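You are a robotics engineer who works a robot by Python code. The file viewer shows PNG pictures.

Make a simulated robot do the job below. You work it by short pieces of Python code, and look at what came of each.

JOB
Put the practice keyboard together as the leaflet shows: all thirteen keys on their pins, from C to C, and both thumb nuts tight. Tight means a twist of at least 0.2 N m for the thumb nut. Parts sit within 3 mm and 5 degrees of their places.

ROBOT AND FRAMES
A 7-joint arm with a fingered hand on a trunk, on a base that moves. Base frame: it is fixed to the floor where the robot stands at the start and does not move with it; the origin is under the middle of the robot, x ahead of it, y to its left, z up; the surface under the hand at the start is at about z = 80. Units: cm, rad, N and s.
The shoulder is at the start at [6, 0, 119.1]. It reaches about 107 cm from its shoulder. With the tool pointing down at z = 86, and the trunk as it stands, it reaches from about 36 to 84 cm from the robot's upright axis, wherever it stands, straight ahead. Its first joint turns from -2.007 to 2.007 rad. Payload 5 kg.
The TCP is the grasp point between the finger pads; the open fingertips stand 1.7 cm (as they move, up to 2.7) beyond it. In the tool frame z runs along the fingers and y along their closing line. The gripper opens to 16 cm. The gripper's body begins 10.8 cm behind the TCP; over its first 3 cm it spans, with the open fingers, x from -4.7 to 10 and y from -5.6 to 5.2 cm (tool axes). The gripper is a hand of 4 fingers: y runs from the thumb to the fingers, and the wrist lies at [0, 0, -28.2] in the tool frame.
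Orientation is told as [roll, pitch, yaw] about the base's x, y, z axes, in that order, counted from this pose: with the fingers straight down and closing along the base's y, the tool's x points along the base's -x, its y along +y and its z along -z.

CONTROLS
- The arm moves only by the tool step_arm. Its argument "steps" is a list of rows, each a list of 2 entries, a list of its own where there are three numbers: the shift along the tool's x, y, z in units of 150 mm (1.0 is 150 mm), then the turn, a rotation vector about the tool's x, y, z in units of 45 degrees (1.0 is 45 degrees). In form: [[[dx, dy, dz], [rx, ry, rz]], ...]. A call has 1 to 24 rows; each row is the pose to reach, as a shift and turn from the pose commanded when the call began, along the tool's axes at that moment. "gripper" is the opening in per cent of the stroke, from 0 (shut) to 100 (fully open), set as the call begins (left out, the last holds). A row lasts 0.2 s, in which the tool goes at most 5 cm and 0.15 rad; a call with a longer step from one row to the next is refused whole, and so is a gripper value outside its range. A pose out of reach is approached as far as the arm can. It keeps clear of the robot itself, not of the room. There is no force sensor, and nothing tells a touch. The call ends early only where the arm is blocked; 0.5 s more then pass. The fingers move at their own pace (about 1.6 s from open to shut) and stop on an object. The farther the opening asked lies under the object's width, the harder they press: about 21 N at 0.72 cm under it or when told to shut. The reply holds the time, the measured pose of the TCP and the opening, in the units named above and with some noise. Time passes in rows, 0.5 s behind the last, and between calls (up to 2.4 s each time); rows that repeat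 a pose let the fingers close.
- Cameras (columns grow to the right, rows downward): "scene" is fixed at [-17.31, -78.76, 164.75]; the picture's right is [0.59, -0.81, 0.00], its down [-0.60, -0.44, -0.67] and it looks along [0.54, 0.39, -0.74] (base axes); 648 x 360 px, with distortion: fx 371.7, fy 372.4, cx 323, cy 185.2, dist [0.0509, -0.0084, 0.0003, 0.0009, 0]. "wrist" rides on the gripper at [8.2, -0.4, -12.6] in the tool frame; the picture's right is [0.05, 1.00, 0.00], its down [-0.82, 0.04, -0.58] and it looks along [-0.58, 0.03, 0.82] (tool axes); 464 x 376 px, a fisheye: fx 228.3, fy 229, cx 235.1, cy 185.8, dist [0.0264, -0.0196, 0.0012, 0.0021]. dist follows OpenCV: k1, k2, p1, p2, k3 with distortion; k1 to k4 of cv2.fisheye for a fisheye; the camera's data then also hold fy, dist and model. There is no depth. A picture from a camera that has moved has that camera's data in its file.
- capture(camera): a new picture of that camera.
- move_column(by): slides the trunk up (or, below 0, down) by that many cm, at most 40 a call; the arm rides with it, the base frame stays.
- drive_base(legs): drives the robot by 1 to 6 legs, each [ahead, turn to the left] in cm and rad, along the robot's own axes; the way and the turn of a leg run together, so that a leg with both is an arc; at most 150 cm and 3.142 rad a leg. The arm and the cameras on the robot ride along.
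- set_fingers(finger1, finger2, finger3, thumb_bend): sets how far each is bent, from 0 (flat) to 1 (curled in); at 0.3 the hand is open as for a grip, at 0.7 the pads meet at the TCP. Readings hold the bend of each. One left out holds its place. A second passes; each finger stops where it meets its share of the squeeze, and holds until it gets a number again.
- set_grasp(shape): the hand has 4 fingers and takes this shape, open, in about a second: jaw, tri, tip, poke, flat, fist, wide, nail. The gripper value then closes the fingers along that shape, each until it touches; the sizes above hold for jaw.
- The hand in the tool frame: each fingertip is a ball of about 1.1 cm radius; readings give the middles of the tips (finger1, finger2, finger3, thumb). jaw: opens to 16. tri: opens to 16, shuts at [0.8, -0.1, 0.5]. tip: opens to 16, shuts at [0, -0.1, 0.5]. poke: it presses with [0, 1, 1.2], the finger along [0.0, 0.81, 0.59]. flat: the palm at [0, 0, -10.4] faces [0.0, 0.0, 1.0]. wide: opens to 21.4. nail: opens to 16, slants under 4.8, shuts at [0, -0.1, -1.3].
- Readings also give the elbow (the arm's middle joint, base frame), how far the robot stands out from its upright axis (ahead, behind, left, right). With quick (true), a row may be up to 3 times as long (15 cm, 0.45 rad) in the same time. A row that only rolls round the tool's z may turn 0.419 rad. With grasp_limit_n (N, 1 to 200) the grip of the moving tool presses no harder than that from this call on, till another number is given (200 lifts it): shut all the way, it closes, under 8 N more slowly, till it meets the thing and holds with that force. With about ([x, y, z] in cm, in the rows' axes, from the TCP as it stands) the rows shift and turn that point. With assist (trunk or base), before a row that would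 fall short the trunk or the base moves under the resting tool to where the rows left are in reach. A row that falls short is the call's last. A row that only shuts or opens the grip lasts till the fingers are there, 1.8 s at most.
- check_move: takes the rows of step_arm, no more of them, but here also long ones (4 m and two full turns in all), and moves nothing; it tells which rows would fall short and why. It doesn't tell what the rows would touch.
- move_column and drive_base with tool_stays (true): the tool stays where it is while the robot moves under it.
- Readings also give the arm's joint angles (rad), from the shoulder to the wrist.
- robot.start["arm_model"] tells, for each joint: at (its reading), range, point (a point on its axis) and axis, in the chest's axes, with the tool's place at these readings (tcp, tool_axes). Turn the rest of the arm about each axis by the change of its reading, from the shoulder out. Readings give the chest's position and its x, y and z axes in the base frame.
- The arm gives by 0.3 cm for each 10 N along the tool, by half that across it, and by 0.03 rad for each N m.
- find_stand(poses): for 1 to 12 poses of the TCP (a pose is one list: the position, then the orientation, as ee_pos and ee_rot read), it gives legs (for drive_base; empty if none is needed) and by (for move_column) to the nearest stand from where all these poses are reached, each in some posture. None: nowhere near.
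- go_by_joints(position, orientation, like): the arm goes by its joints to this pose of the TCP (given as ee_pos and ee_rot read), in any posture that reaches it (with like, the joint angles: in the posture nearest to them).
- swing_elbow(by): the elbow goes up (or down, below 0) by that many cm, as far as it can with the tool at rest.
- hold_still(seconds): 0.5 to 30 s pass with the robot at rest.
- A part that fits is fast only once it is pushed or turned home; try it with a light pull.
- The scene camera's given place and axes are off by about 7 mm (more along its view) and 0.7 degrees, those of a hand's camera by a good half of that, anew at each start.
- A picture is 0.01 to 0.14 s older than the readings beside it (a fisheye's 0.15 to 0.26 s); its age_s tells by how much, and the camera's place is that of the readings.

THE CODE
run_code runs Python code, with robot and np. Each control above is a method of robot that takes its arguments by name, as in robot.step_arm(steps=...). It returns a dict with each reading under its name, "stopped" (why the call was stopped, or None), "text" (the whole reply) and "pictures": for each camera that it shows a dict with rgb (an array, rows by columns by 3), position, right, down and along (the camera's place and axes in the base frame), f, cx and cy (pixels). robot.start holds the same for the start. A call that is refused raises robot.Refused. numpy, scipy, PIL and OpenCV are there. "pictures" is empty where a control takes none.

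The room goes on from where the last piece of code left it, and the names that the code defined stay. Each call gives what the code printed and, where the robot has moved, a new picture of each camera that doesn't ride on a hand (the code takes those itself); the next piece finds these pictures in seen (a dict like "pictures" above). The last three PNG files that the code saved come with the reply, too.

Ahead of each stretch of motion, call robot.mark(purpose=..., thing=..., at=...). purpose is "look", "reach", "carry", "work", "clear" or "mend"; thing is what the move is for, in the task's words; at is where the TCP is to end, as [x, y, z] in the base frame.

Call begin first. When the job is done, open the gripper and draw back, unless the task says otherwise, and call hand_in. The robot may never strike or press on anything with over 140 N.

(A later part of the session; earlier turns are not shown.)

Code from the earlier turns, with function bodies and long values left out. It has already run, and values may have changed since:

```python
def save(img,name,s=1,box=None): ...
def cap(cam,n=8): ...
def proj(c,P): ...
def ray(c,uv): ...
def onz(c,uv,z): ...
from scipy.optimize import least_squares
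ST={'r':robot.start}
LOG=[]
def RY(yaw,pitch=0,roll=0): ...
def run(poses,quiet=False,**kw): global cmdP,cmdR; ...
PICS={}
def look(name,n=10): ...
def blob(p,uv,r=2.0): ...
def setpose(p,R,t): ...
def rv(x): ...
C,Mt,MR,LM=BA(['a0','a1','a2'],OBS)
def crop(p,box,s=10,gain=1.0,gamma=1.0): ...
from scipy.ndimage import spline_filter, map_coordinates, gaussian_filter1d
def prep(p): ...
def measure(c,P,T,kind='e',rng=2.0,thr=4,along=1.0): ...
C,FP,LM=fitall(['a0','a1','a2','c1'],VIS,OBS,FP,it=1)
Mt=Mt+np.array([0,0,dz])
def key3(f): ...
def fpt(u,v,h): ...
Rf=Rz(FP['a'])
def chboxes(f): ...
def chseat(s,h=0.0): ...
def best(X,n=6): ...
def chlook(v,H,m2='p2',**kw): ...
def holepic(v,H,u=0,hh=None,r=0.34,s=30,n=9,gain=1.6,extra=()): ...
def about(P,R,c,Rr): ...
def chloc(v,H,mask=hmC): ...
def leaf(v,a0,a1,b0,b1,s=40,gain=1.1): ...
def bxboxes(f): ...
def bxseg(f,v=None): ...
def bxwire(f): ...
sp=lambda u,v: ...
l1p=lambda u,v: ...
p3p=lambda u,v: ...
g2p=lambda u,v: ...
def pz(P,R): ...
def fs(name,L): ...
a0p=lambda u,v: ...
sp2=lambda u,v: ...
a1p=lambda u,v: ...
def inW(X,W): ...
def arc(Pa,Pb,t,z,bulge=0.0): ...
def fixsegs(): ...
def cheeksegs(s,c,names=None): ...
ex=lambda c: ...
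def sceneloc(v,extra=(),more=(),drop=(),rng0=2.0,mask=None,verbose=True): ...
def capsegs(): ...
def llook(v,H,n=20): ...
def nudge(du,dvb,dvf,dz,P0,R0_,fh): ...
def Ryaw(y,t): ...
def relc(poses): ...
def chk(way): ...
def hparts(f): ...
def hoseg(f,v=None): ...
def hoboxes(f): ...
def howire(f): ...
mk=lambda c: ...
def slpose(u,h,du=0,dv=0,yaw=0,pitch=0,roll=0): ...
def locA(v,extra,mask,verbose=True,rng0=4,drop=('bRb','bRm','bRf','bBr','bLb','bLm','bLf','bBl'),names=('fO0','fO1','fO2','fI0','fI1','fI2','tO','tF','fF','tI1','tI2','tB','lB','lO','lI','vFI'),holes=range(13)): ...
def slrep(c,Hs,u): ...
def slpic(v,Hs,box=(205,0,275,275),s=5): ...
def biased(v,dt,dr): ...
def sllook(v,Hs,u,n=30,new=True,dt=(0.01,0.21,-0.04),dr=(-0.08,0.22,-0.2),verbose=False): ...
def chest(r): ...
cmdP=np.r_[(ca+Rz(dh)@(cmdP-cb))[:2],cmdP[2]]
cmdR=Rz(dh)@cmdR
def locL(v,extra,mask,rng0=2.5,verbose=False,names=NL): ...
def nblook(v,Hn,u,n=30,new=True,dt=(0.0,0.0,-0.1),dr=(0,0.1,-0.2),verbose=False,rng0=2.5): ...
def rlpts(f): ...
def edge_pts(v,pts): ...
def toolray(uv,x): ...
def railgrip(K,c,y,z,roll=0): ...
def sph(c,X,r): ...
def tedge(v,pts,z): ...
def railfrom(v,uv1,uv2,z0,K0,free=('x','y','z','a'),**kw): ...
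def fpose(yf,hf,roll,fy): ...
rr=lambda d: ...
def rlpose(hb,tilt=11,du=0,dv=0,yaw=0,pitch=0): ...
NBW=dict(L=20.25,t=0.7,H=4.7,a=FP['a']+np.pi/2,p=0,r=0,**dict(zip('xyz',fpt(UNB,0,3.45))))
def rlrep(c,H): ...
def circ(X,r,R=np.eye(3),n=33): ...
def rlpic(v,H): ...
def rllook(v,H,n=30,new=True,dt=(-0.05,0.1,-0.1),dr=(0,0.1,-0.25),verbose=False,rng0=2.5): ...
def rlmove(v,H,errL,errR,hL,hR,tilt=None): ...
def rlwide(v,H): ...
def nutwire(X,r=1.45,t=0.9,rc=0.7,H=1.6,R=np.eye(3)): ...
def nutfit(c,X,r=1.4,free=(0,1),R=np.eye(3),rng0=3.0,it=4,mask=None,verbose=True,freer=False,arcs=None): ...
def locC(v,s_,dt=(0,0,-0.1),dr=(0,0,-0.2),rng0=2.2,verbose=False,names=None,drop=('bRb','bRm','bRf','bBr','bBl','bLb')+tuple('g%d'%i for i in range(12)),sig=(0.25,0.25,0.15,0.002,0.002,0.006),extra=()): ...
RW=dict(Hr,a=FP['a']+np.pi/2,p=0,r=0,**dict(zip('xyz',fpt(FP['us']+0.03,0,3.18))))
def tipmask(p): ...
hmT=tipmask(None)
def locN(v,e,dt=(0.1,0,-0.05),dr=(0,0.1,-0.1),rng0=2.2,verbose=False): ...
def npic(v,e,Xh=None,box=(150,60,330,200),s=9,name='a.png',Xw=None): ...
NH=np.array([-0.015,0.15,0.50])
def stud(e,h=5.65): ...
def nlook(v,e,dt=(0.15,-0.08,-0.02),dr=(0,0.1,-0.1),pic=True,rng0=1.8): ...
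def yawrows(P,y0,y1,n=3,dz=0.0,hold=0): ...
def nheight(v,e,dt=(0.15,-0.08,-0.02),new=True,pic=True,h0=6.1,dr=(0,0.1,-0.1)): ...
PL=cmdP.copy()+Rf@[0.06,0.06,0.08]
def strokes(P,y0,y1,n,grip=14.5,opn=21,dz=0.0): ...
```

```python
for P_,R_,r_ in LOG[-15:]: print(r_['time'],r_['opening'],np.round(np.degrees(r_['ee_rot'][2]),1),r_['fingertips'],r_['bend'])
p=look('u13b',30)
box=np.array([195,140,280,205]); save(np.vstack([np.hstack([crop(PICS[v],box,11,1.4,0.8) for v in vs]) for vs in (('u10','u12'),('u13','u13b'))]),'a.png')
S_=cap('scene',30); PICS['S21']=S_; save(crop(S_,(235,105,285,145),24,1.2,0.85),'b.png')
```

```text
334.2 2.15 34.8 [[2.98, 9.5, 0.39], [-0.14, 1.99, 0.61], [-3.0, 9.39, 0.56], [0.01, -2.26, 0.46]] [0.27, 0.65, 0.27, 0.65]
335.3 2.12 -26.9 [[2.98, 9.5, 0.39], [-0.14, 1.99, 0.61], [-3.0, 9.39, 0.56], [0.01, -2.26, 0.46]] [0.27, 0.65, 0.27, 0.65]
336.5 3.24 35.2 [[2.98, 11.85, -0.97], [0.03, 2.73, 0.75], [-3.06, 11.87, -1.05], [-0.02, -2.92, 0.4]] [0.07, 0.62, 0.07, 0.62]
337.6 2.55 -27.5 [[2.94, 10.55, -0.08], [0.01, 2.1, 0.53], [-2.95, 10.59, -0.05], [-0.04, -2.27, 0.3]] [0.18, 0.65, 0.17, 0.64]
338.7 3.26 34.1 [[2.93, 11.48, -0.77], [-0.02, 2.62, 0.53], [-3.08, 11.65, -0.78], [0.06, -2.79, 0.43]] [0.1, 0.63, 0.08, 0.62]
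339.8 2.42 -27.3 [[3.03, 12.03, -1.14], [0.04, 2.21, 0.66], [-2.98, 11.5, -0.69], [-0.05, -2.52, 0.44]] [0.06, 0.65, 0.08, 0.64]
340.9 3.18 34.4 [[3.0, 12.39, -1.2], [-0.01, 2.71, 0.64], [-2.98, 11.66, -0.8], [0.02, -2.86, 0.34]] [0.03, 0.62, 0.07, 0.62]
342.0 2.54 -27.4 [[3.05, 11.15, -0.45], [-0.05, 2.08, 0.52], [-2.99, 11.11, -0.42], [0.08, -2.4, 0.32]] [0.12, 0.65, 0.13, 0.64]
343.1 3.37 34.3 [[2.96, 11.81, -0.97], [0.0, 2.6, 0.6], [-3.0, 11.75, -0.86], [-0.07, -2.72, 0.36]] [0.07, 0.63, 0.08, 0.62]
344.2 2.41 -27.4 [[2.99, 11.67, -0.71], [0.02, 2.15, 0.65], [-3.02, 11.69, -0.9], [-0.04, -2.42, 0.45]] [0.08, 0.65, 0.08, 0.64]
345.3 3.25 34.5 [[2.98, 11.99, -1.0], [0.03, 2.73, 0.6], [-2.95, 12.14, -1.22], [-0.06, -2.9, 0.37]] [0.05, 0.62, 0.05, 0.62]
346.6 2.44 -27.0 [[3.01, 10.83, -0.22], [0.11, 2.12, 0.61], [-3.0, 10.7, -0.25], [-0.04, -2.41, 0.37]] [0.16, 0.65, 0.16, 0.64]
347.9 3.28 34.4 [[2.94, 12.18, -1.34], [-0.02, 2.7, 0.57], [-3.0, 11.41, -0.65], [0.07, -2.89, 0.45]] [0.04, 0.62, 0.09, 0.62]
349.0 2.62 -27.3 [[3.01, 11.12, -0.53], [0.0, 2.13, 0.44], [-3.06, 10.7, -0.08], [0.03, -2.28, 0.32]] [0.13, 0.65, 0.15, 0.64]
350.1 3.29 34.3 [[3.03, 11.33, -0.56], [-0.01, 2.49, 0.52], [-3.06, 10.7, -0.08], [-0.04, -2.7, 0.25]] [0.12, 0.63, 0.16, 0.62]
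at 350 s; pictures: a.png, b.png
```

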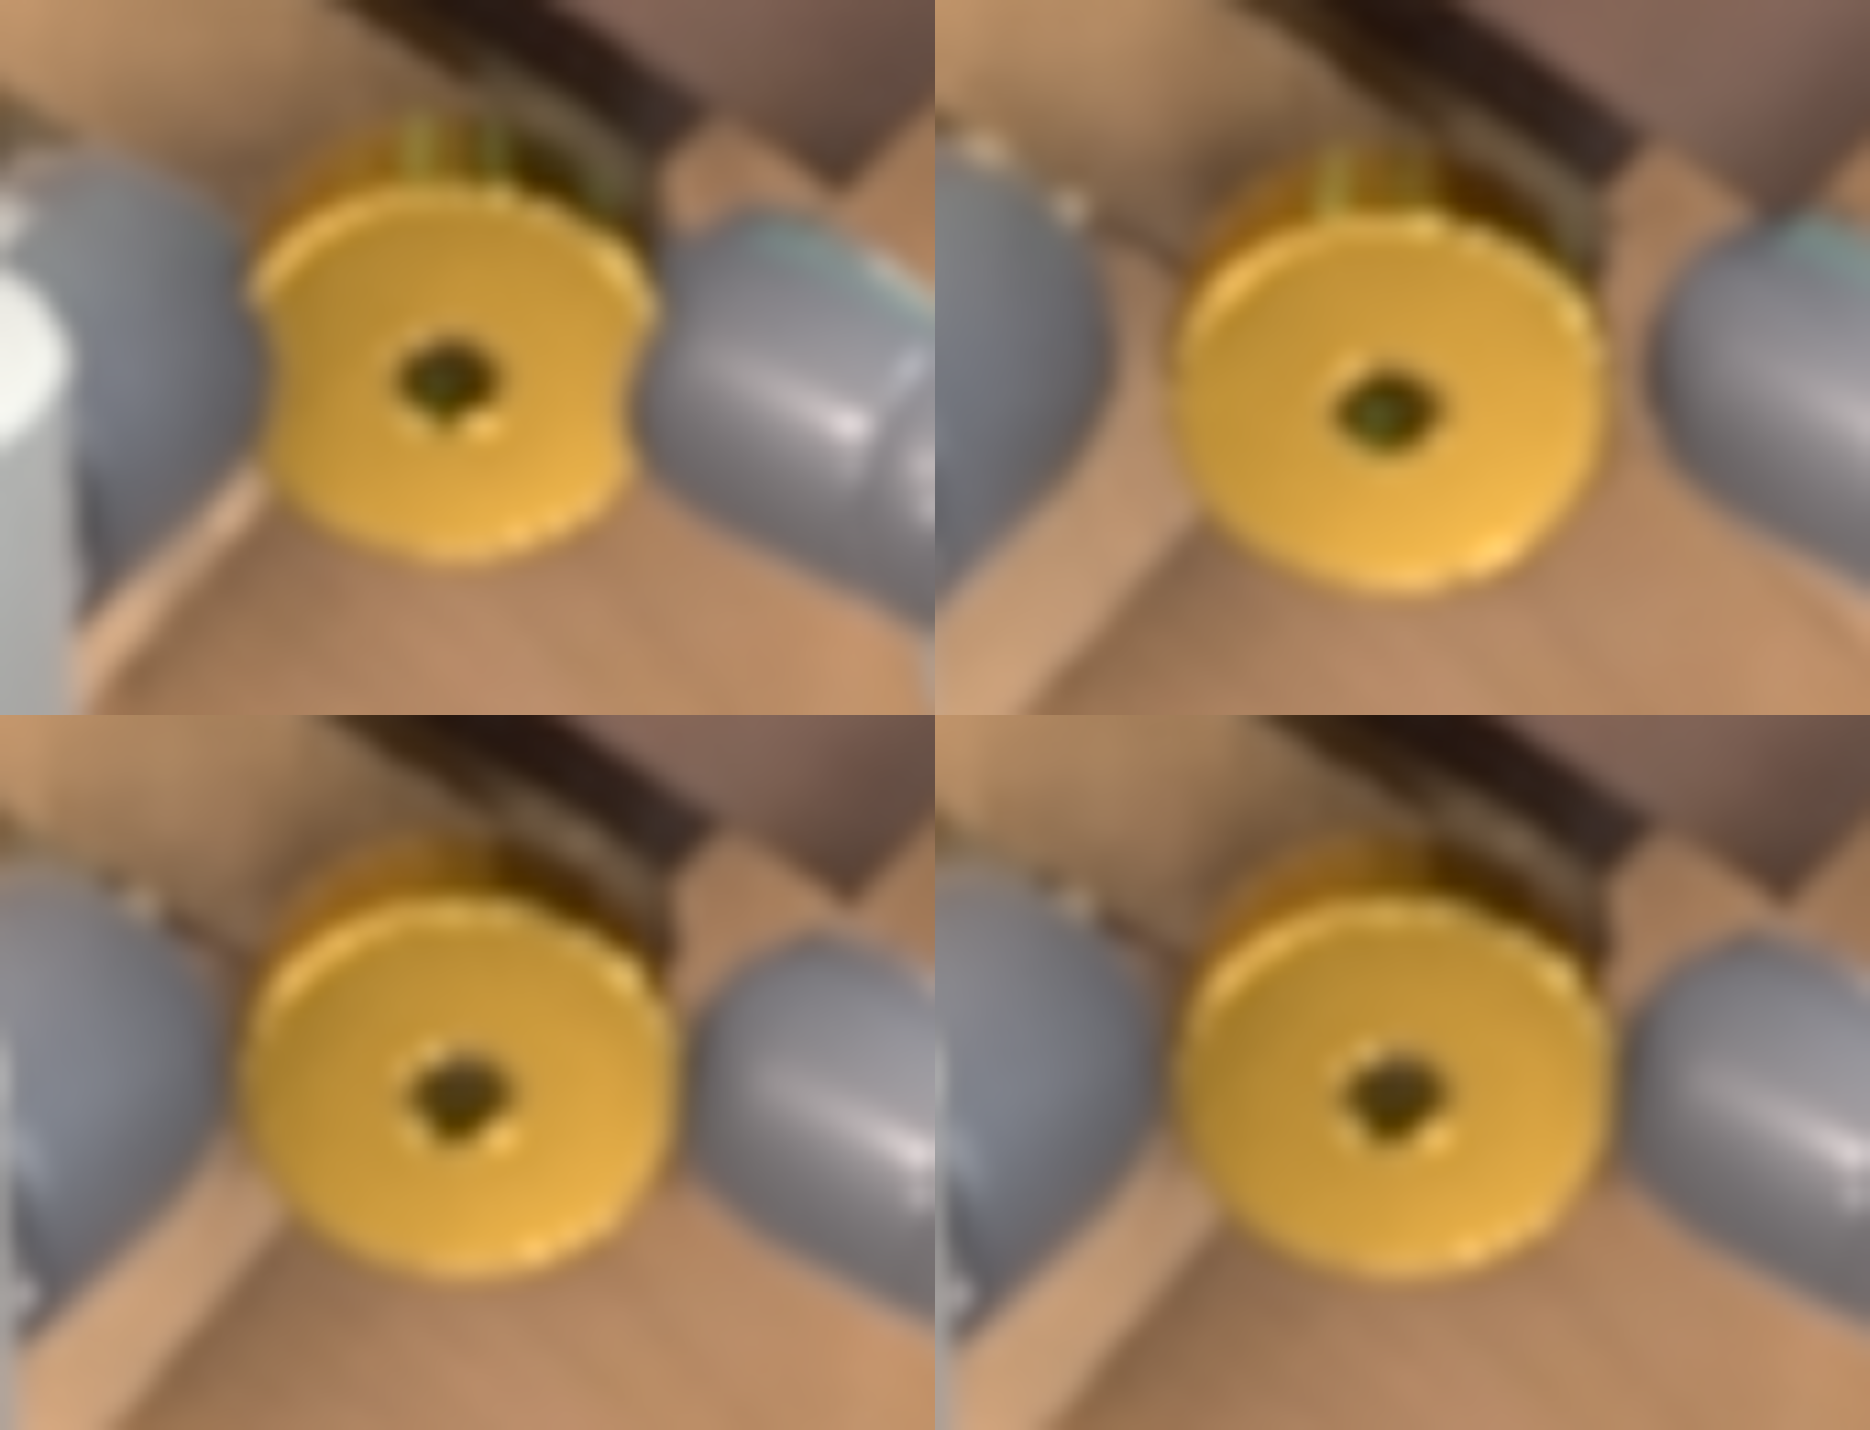

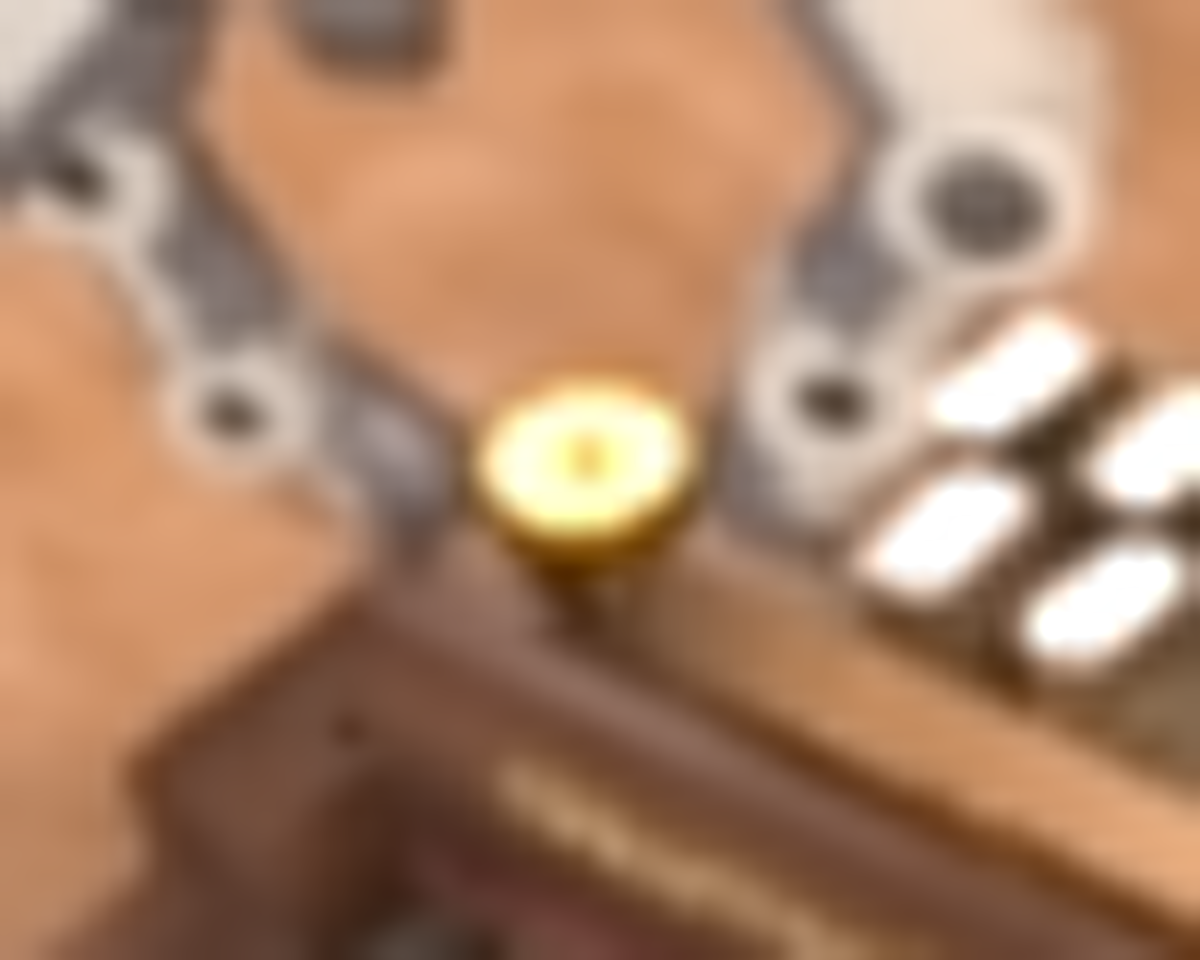

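```python
def strokes(P,y0,y1,n,grip=13,opn=26,press=0.15,dz=0.0,hold=1):
    for i in range(n):
        Pi=P+[0,0,dz*i]
        rows=[(cmdP.copy(),cmdR.copy())]*hold+[(Pi+[0,0,-press*a+dz*t],RY(y0+(y1-y0)*t)) for a,t in ((0.8,0.27),(1,0.65),(1,1.0))]
        r=run(rows,gripper=grip,quiet=True); t_=np.array(r['fingertips']); a=(np.round(np.degrees(r['ee_rot']),2),np.round(np.array(r['ee_pos'])-cmdP,2),t_[1],t_[3],r['time'])
        if r['stopped']: break
        rows=[(cmdP.copy(),cmdR.copy())]*hold+[(Pi+[0,0,dz],RY(y1+(y0-y1)*t)) for t in (0.27,0.65,1.0)]
        r=run(rows,gripper=opn,quiet=True); t_=np.array(r['fingertips']); print(i,*a,'| back',np.round(np.array(r['ee_pos'])-cmdP,2),round(t_[1,1]-t_[3,1]-2.25,2),r['time'])
        if r['stopped']: break
strokes(PL,34,-27,4)
nheight('u14',1)
```

```text
0 [  0.     0.11 -27.1 ] [-0.15  0.28  0.25] [0.04 2.18 0.65] [ 0.   -2.32  0.4 ] 351.8 | back [-0.18  0.17  0.25] 4.31 353.9
1 [  0.34  -0.11 -26.99] [-0.22  0.14  0.37] [-0.01  1.99  0.5 ] [-0.04 -2.45  0.28] 356.0 | back [-0.2   0.14  0.27] 4.2 358.1
2 [  0.4    0.17 -27.56] [-0.2   0.12  0.38] [0.03 2.1  0.43] [ 0.01 -2.41  0.31] 360.2 | back [-0.16  0.2   0.19] 4.27 362.2
3 [  0.23   0.   -27.5 ] [-0.24  0.23  0.41] [0.   2.09 0.56] [-0.03 -2.47  0.34] 364.3 | back [-0.2   0.28  0.3 ] 4.22 366.4
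u14 true-cmd [0.024 0.069 0.158] [ 0.36 -0.19 -0.13] true-read [ 0.042 -0.074 -0.083] [-0.04 -0.01 -0.47] sd [0.022 0.011 0.024] [0.09 0.09 0.12]
u14 nut top h 6.166 lateral -0.001 tcp-nut [-0.07  0.22  0.46] [236.15 174.74]
at 366 s; pictures: scene, b.png
```

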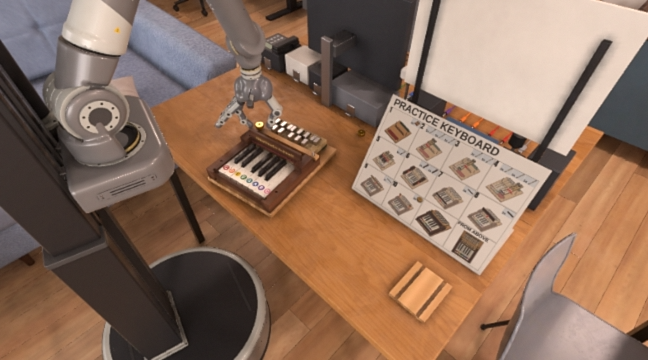

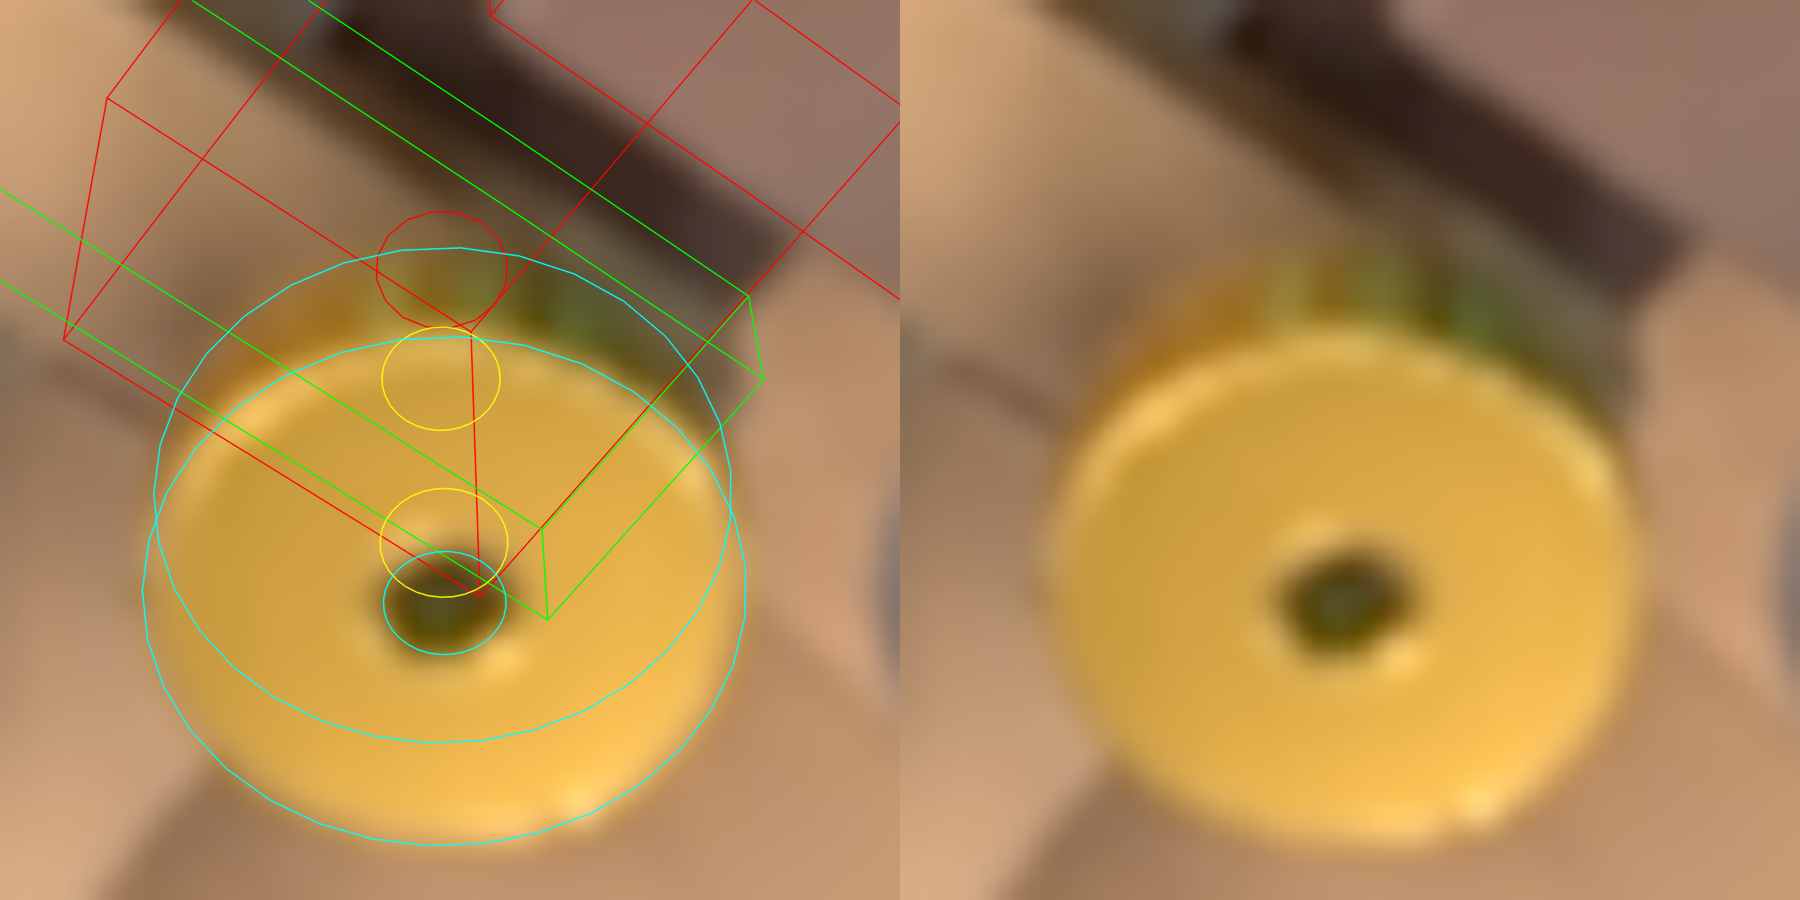

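```python
def hmap(c,uv,e):
    """rough height of what a pixel shows: first hit among the known boxes"""
    best=np.full(len(uv),1e9); out=np.zeros((len(uv),3)); d=ray(c,uv); o=c['position']
    KEYS=dict(a=FP['a'],p=0,r=0,**dict(zip('xyz',fpt(0,0,0))))
    for f,bs in ((chseat(-e),chboxes(chseat(-e))),(RW,bxboxes(RW)),(NBW,bxboxes(NBW)),(KEYS,[((-1.5,-9.4,0),(5.0,9.4,2.87))])):
        R_,o_=key3(f); oo=R_.T@(o-o_); dd=d@R_
        for lo,hi in bs:
            t1=(np.array(lo)-oo)/dd; t2=(np.array(hi)-oo)/dd; tn=np.minimum(t1,t2).max(1); tf=np.maximum(t1,t2).min(1); ok=(tn<tf)&(tn>0)&(tn<best)
            best[ok]=tn[ok]
    return o+d*best[:,None],best<1e8
def relcam(ref,v,e,verbose=False):
    """pose of view v by dense alignment to view ref (nearly the same pose)"""
    c0=C[ref]; p=PICS[v]; U,V=np.meshgrid(np.arange(120,350,1.),np.arange(30,150,1.)); uv=np.c_[U.ravel(),V.ravel()]
    uv=uv[~hmT[uv[:,1].astype(int),uv[:,0].astype(int)]]; X,ok=hmap(c0,uv,e)
    nb=(Rf.T@(X-fpt(0,0,0)).T).T; ok&=nb[:,2]<5.9
    X=X[ok]; uv=uv[ok]
    hp=lambda im:(lambda g:gaussian_filter(g,0.8)-gaussian_filter(g,3.0))(np.log(im.mean(2)+8))
    A=hp(c0['rgb']); B=hp(p['rgb']); a=map_coordinates(A,uv[:,::-1].T,order=1); gy,gx=np.gradient(A); w=map_coordinates(np.hypot(gx,gy),uv[:,::-1].T,order=1); k=w>np.percentile(w,55); X=X[k]; a=a[k]
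    Bs=spline_filter(B,3); c1=C[v]; t0,Rr=c1['tP'],c1['tR']
    def cam(x):
        R=rv(x[3:])@Rr; t=t0+x[:3]; c=setpose(p,R@MR,t+R@Mt); c['tP']=t; c['tR']=R; return c
    sg=np.array([.3,.3,.3,.003,.003,.01])
    s=least_squares(lambda x:np.r_[(map_coordinates(Bs,proj(cam(x),X)[:,::-1].T,order=3,prefilter=False,mode='nearest')-a)/0.02*0.3,x/sg],np.zeros(6),x_scale=sg,loss='soft_l1',f_scale=0.3,diff_step=None)
    if verbose: print(np.round(s.x[:3],3),np.round(np.degrees(s.x[3:]),2),len(X))
    return cam(s.x)
from scipy.ndimage import gaussian_filter,map_coordinates
def nutcen(c,S):
    """centre of the nut's top from the yellow disc's outline (far half and sides)"""
    prep(c); p=c; yl=(p['rgb'][...,1]-p['rgb'][...,2])/(p['rgb'].mean(2)+10); Y=dict(p); Y['rgb']=np.repeat(yl[...,None]*100,3,2); Y.pop('_sf',None); prep(Y)
    d=(S-c['position']); a0=np.arctan2(d[1],d[0]); t=a0+np.radians(np.linspace(-75,75,31)); U=np.c_[np.cos(t),np.sin(t),0*t]; T=np.c_[-np.sin(t),np.cos(t),0*t]; lat=np.array([-np.sin(a0),np.cos(a0),0])
    x=np.zeros(2); pts=lambda x:S+[0,0,x[0]]+lat*x[1]+1.36*U
    for k in range(4):
        uv,nr,ok,off,s_=measure(Y,pts(x),T,'e',rng=3.5 if k==0 else 1.5,thr=1,along=0.7)
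        s=least_squares(lambda x:((proj(c,pts(x)[ok])-uv[ok])*nr[ok]).sum(1)/0.3,x,loss='soft_l1'); x=s.x
    return S[2]+x[0]-FP['z'],x[1]
def nfine(ref,v,e,h0=6.1):
    c=relcam(ref,v,e,True) if v!=ref else C[v]; S=stud(e,h0); b=blob(c,blob(c,proj(c,S),6.0),5.5); d=(S-c['position'])[:2]; n=np.linalg.norm(d); r=ray(c,b); Y=c['position']+r*n/(r[:2]@d/n)
    h,l=nutcen(c,S); print(v,'bore h %.3f rim h %.3f lat %.3f'%(Y[2]-FP['z'],h,l)); return Y[2]-FP['z'],h
for v in ('u12','u13','u14','u10'): nfine('u12',v,1)
```

```text
u12 bore h 6.205 rim h 6.321 lat 0.043
[-0.021  0.006  0.013] [0.13 0.09 0.21] 7680
u13 bore h 6.220 rim h 6.324 lat 0.061
[ 0.01   0.003 -0.041] [-0.04  0.53  0.01] 7680
u14 bore h 6.135 rim h 6.244 lat 0.042
[0.012 0.006 0.013] [0.09 0.1  0.2 ] 7680
u10 bore h 6.222 rim h 6.332 lat 0.063
at 366 s; pictures: none, as the robot has not moved
```

```python
strokes(PL,34,-27,8,press=0.08)
nheight('u15',1,h0=6.0); nfine('u12','u15',1,6.05)
```

```text
0 [  0.23   0.   -27.16] [-0.26  0.27  0.33] [0.03 2.09 0.55] [ 0.11 -2.31  0.44] 369.1 | back [-0.1   0.32  0.14] 4.14 371.2
1 [  0.46   0.17 -27.1 ] [-0.25  0.25  0.23] [0.04 2.08 0.55] [ 0.01 -2.36  0.38] 373.1 | back [-0.17  0.31  0.35] 4.07 375.2
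2 [  0.17   0.23 -27.16] [-0.18  0.37  0.32] [0.09 2.04 0.63] [-0.01 -2.39  0.38] 377.1 | back [-0.19  0.17  0.24] 4.17 379.2
3 [  0.06   0.4  -27.16] [-0.19  0.15  0.3 ] [-0.04  2.08  0.61] [-0.01 -2.29  0.32] 381.5 | back [-0.16  0.35  0.27] 4.09 383.7
4 [  0.29   0.11 -27.39] [-0.14  0.31  0.29] [-0.01  1.96  0.58] [ 0.02 -2.37  0.25] 385.7 | back [-0.3   0.29  0.26] 4.18 387.8
5 [  0.11   0.   -27.27] [-0.12  0.27  0.34] [0.   2.09 0.62] [ 0.01 -2.38  0.4 ] 389.9 | back [-0.19  0.31  0.34] 4.28 392.0
6 [  0.23   0.11 -27.27] [-0.2   0.32  0.41] [-0.03  2.03  0.58] [-0.08 -2.32  0.4 ] 394.3 | back [-0.13  0.24  0.37] 4.15 396.4
7 [  0.46   0.   -27.27] [-0.19  0.3   0.3 ] [-0.03  2.08  0.42] [ 0.   -2.38  0.26] 398.3 | back [-0.22  0.32  0.26] 4.18 400.4
u15 true-cmd [0.006 0.093 0.121] [-0.01  0.25  0.37] true-read [ 0.007 -0.102 -0.079] [-0.04 -0.01 -0.07] sd [0.025 0.011 0.025] [0.09 0.09 0.12]
u15 nut top h 5.971 lateral 0.016 tcp-nut [-0.08  0.2   0.62] [235.95 173.58]
[ 0.017 -0.004  0.001] [ 0.06  0.03 -0.04] 7680
u15 bore h 5.990 rim h 6.105 lat 0.034
at 400 s; pictures: scene, b.png
```

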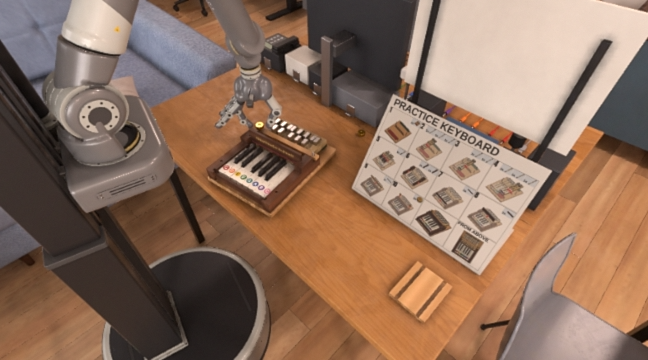

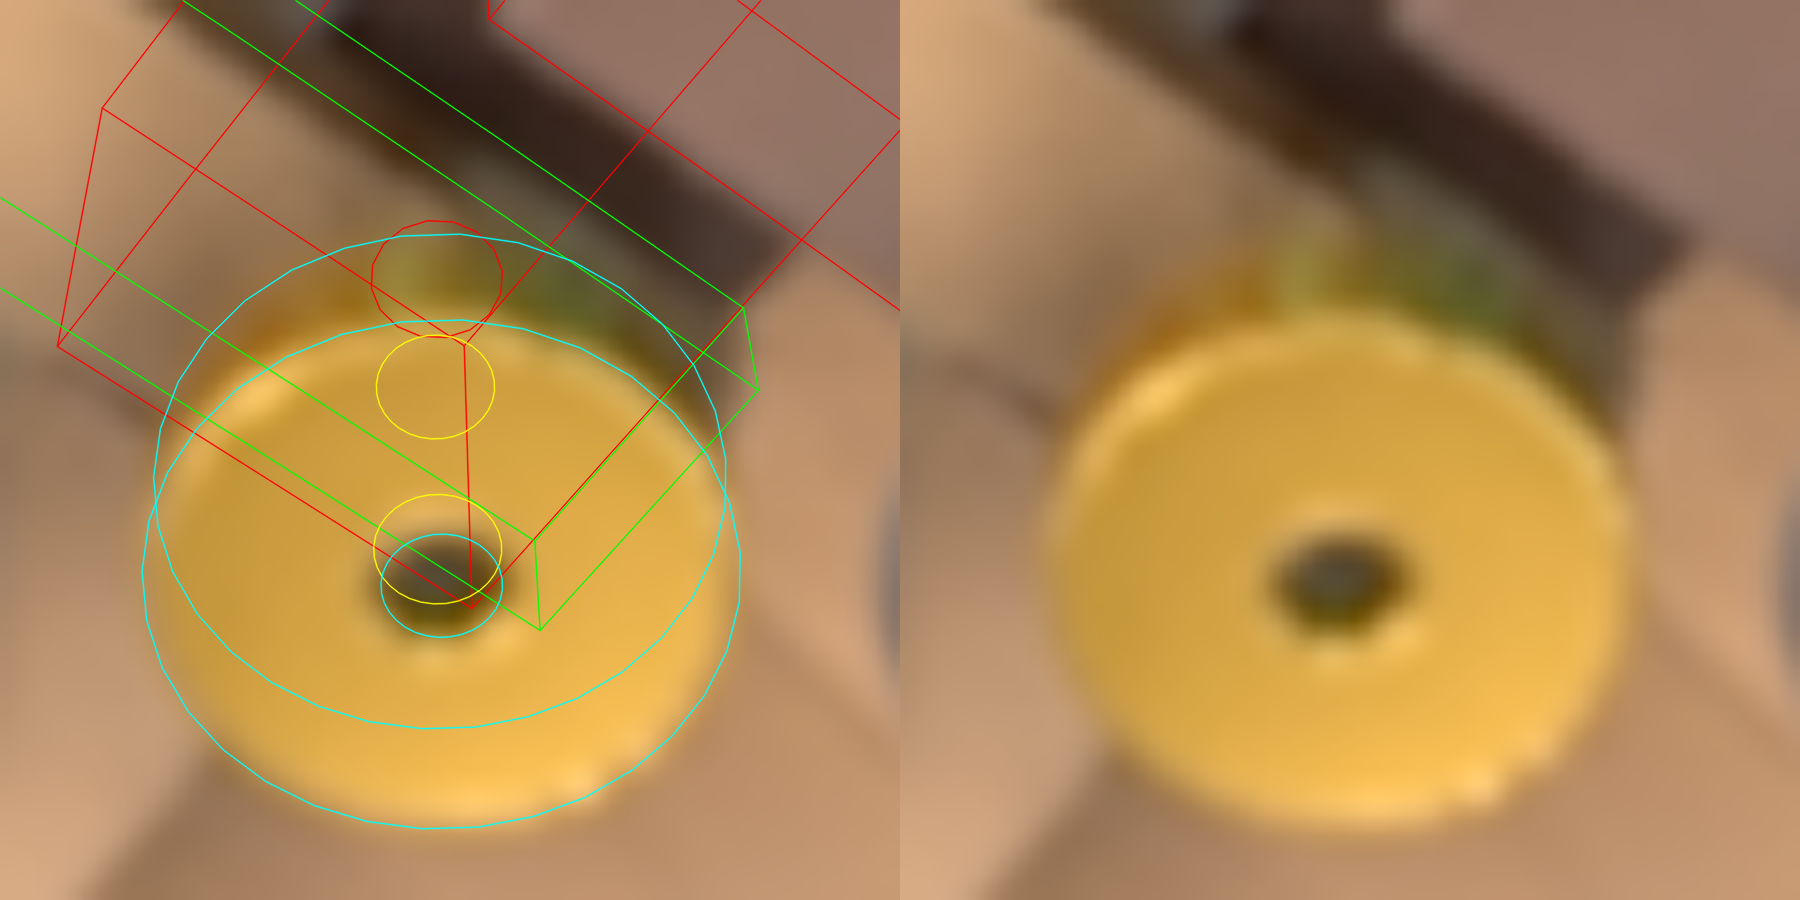

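```python
strokes(PL+[0,0,-0.05],34,-27,3,press=0.05)
# last stroke at this height, coming back lower and only to 18 degrees
rows=[(cmdP.copy(),cmdR.copy())]+[(PL+[0,0,-0.1],RY(34-61*t)) for t in (0.27,0.65,1.0)]
run(rows,gripper=13,quiet=True)
PL2=PL+[0,0,-0.4]
run([(cmdP.copy(),cmdR.copy())]+[(PL2+[0,0,0.15*(1-t)],RY(-27+45*t)) for t in (0.3,0.7,1.0)],gripper=26)
nheight('u16',1,h0=5.95,dt=(0.15,-0.02,-0.05)); nfine('u16','u16',1,6.0); npic('u16',1,NH)
```

```text
0 [  0.34   0.   -27.5 ] [-0.18  0.32  0.35] [-0.11  2.06  0.51] [ 0.03 -2.39  0.23] 402.6 | back [-0.25  0.32  0.3 ] 4.13 404.7
1 [  0.4    0.29 -27.04] [-0.13  0.2   0.26] [-0.04  2.14  0.55] [ 0.   -2.38  0.37] 406.6 | back [-0.19  0.19  0.27] 4.19 408.7
2 [  0.29   0.23 -27.33] [-0.25  0.27  0.31] [-0.03  2.08  0.49] [-0.02 -2.26  0.3 ] 410.5 | back [-0.08  0.27  0.25] 4.22 412.7
Traceback (most recent call last):
  File "code263", line 6, in <module>
    run([(cmdP.copy(),cmdR.copy())]+[(PL2+[0,0,0.15*(1-t)],RY(-27+45*t)) for t in (0.3,0.7,1.0)],gripper=26)
    ~~~^^^^^^^^^^^^^^^^^^^^^^^^^^^^^^^^^^^^^^^^^^^^^^^^^^^^^^^^^^^^^^^^^^^^^^^^^^^^^^^^^^^^^^^^^^^^^^^^^^^^^
  File "code5", line 36, in run
    r=robot.step_arm(steps=rel(ch),**kw); kw.pop('gripper',None)
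Refused: row 2 steps farther than a row can; nothing moved
at 415 s; pictures: scene
```

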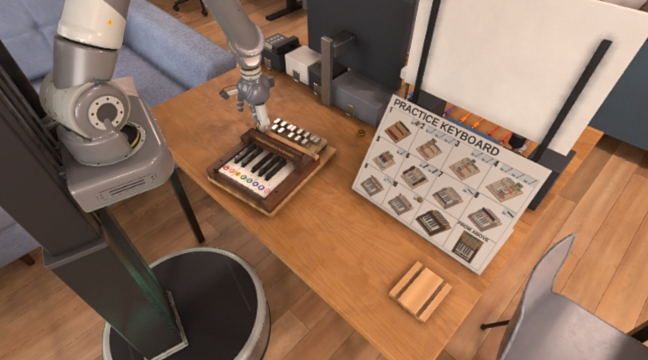

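```python
run([(cmdP.copy(),cmdR.copy())]+[(PL+[0,0,z],RY(-27+45*t)) for z,t in ((-0.2,0.3),(-0.3,0.7),(-0.4,1.0))],gripper=26)
nheight('u16',1,h0=5.95,dt=(0.15,-0.02,-0.05)); nfine('u16','u16',1,6.0); npic('u16',1,NH)
```

```text
t 416.7 pos [48.43, -5.36, 87.99] rot [ 0.11  0.06 18.33] open 4.15 stop None | err [-0.19  0.32  0.4 ] [0.09 0.09 0.33] q [-0.284, 0.555, 0.089, 2.192, -0.237, 0.463, -1.941]
u16 true-cmd [-0.003  0.135  0.221] [0.08 0.18 0.09] true-read [ 0.088 -0.071 -0.068] [-0.01 -0.01 -0.14] sd [0.018 0.011 0.024] [0.08 0.09 0.1 ]
u16 nut top h 5.958 lateral 0.031 tcp-nut [-0.01  0.19  0.33] [235.81 175.06]
u16 bore h 5.958 rim h 5.800 lat 0.006
at 417 s; pictures: scene, b.png, a.png
```

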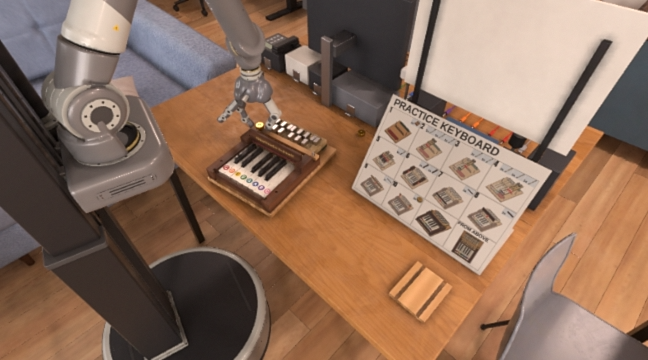

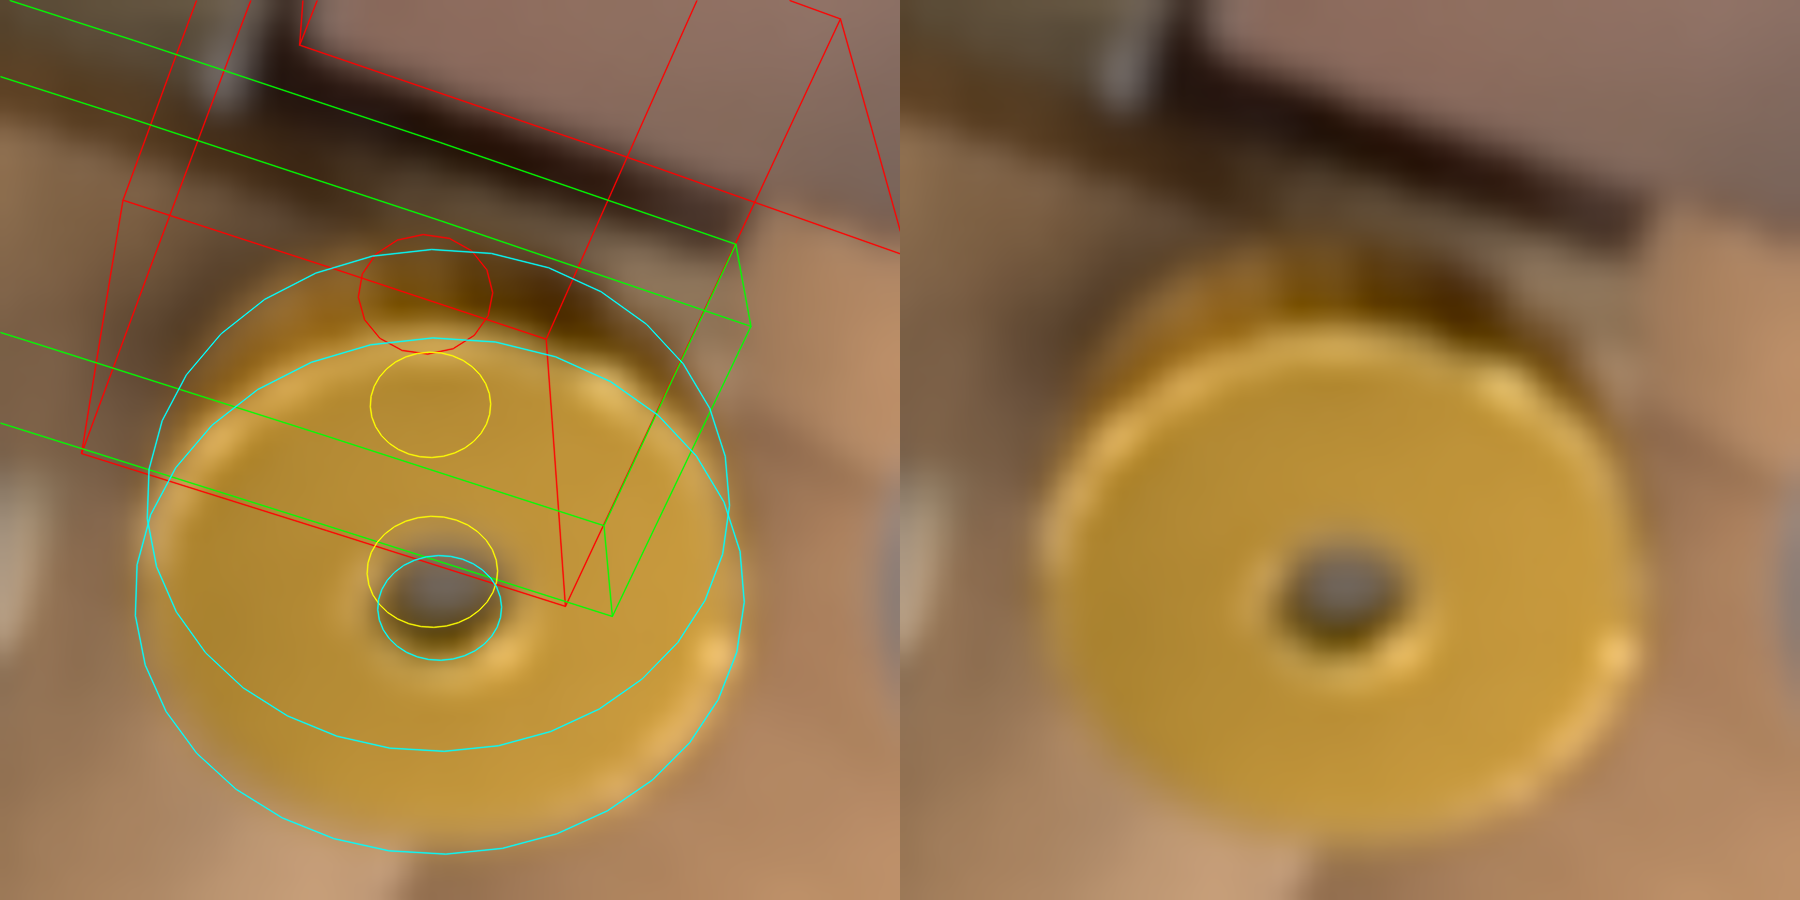

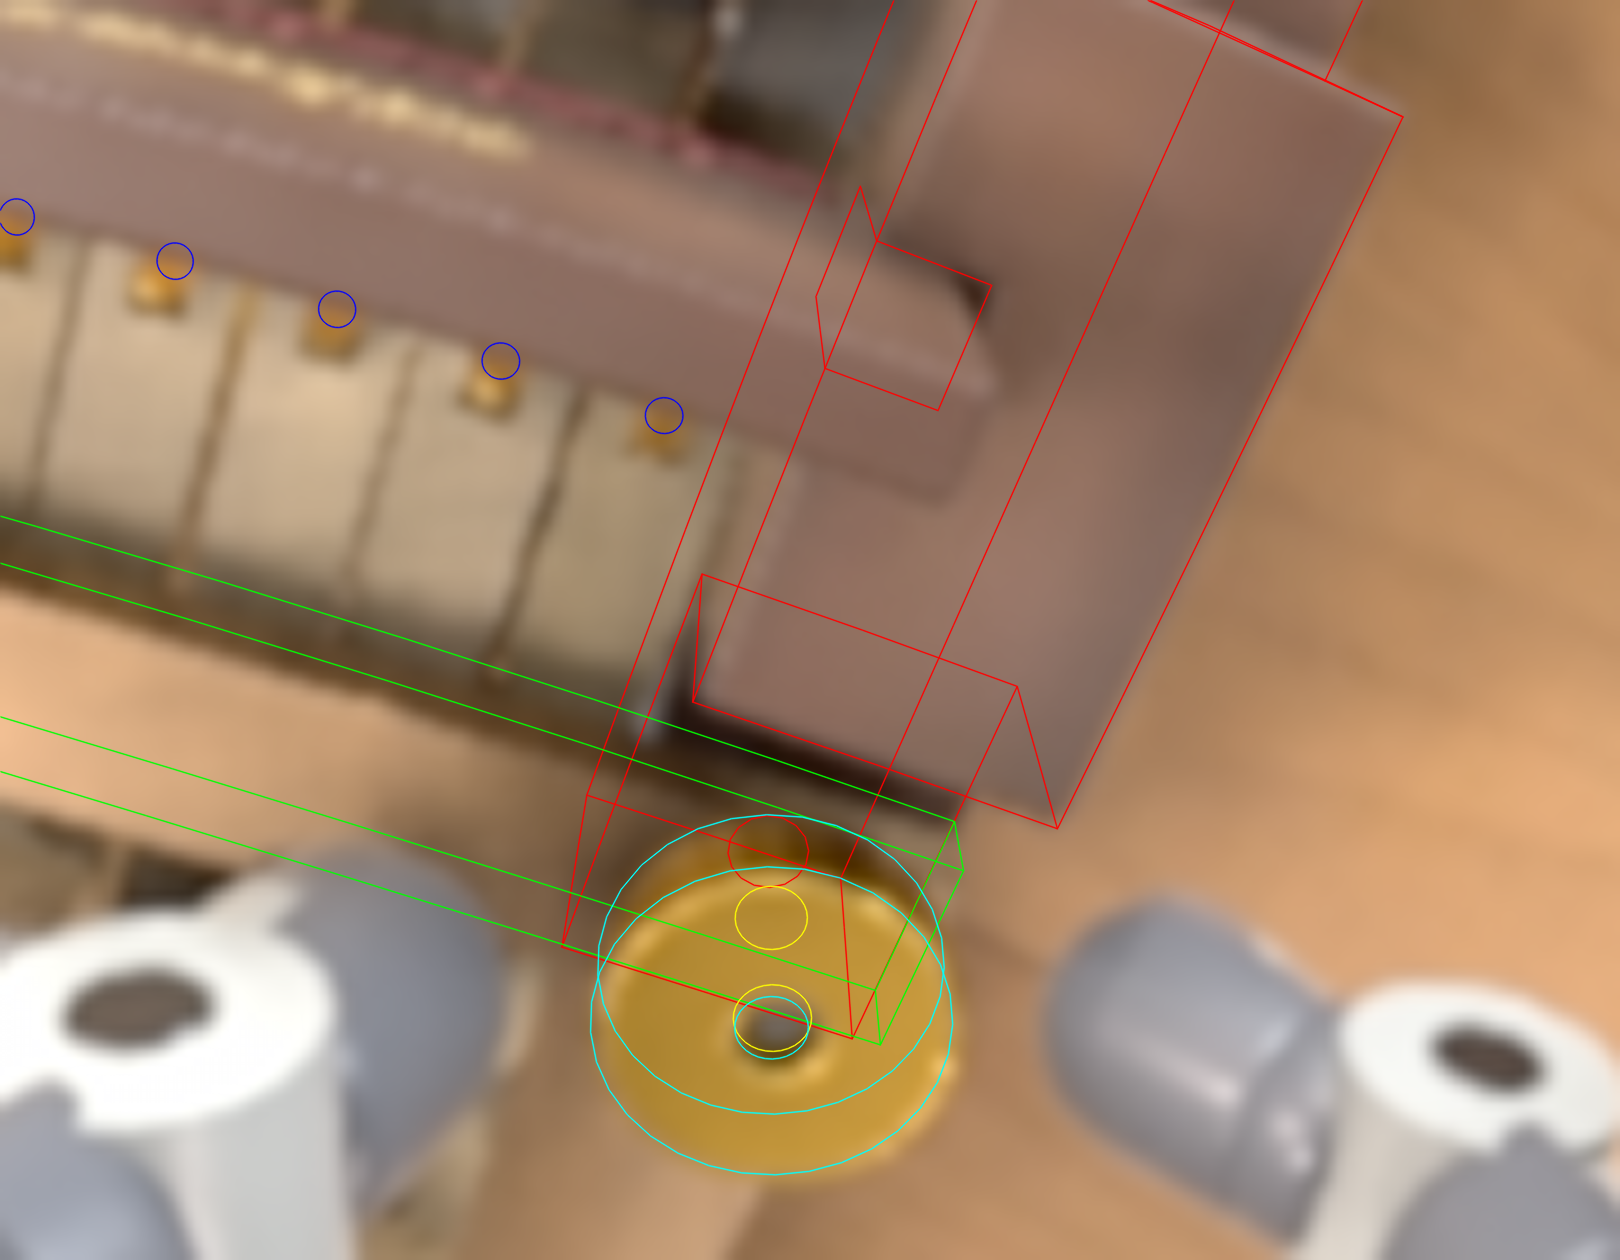

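```python
def strokes(P,y0,y1,n,grip=13,opn=25,press=0.05,dz=0.0,stopx=0.28,back=True):
    for i in range(n):
        Pi=P+[0,0,dz*i]
        rows=[(cmdP.copy(),cmdR.copy())]+[(Pi+[0,0,-press*a+dz*t],RY(y0+(y1-y0)*t)) for a,t in ((0.8,0.3),(1,0.68),(1,1.0))]
        r=run(rows,gripper=grip,quiet=True); t_=np.array(r['fingertips']); ye=(np.degrees(r['ee_rot'][2])-y1+180)%360-180
        print(i,'yawerr %.2f'%ye,np.round(np.array(r['ee_pos'])-cmdP,2),t_[1],t_[3],'dx %.2f'%(t_[1,0]-t_[3,0]),r['time'])
        if r['stopped'] or abs(t_[1,0]-t_[3,0])>stopx or ye>0.45: print('resistance'); return True
        if i<n-1 or back:
            r=run([(cmdP.copy(),cmdR.copy())]+[(Pi+[0,0,dz],RY(y1+(y0-y1)*t)) for t in (0.3,0.68,1.0)],gripper=opn,quiet=True)
            if r['stopped']: return True
    return False
res=strokes(PL2,19,-27,8,dz=-0.008)
if not res: nheight('u17',1,h0=5.85,dt=(0.15,-0.02,-0.05)); nfine('u16','u17',1,5.9)
```

```text
0 yawerr 0.01 [-0.2   0.2   0.31] [-0.02  2.08  0.54] [-0.13 -2.34  0.27] dx 0.11 418.6
1 yawerr 0.24 [-0.23  0.26  0.37] [0.02 2.08 0.63] [ 0.08 -2.45  0.3 ] dx -0.06 422.6
2 yawerr 1.39 [-0.27  0.29  0.32] [0.04 1.92 0.49] [ 0.01 -2.19  0.33] dx 0.03 426.8
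resistance
at 427 s; pictures: scene
```

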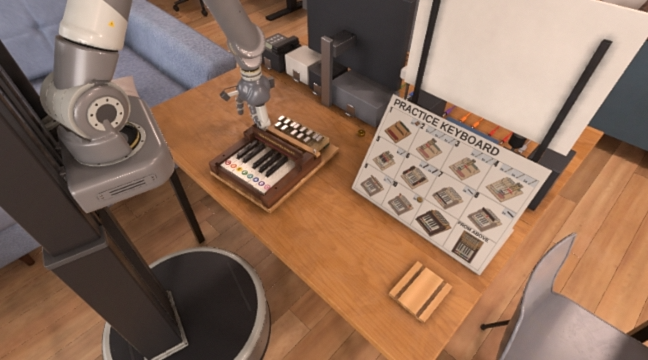

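```python
S_=cap('scene',30); PICS['S22']=S_
box=(195,100,350,225)
save(np.hstack([crop(PICS['S21'],box,6,1.1,0.9),crop(S_,box,6,1.1,0.9)]),'a.png')
p=look('u17',30); prep(p)
save(np.hstack([crop(PICS['u11'],(0,0,464,330),2,1.3,0.8),crop(p,(0,0,464,330),2,1.3,0.8)]),'b.png')
print(ST['r']['text'])
```

```text
time: 426.8
ee_pos: [48.35, -5.39, 87.84]
ee_rot: [0.007, 0.005, -0.447]
opening: 2.49
shape: tip
bend: [0.26, 0.66, 0.27, 0.64]
fingertips: [[3.02, 9.63, 0.37], [0.04, 1.92, 0.49], [-2.98, 9.47, 0.39], [0.01, -2.19, 0.33]]
joint angles: [-0.431, 0.555, -0.079, 2.192, 0.01, 0.466, -1.403]
elbow: [29.72, -3.3, 150.57]
joints allow a turn about the tool's z of: [5.76, -2.443]
trunk travel left (down, up): [-80.9, 18.1]
robot x, y, heading: [0.35, -1.49, -0.403]
stands out: [51.7, 30.2, 34.5, 34.5]
chest position: [0.49, -1.38, 119.93]
chest axes: [[0.9192, -0.3937, -0.0002], [0.3937, 0.9192, 0.0], [0.0002, -0.0001, 1.0]]
at 427 s; pictures: a.png, b.png
```

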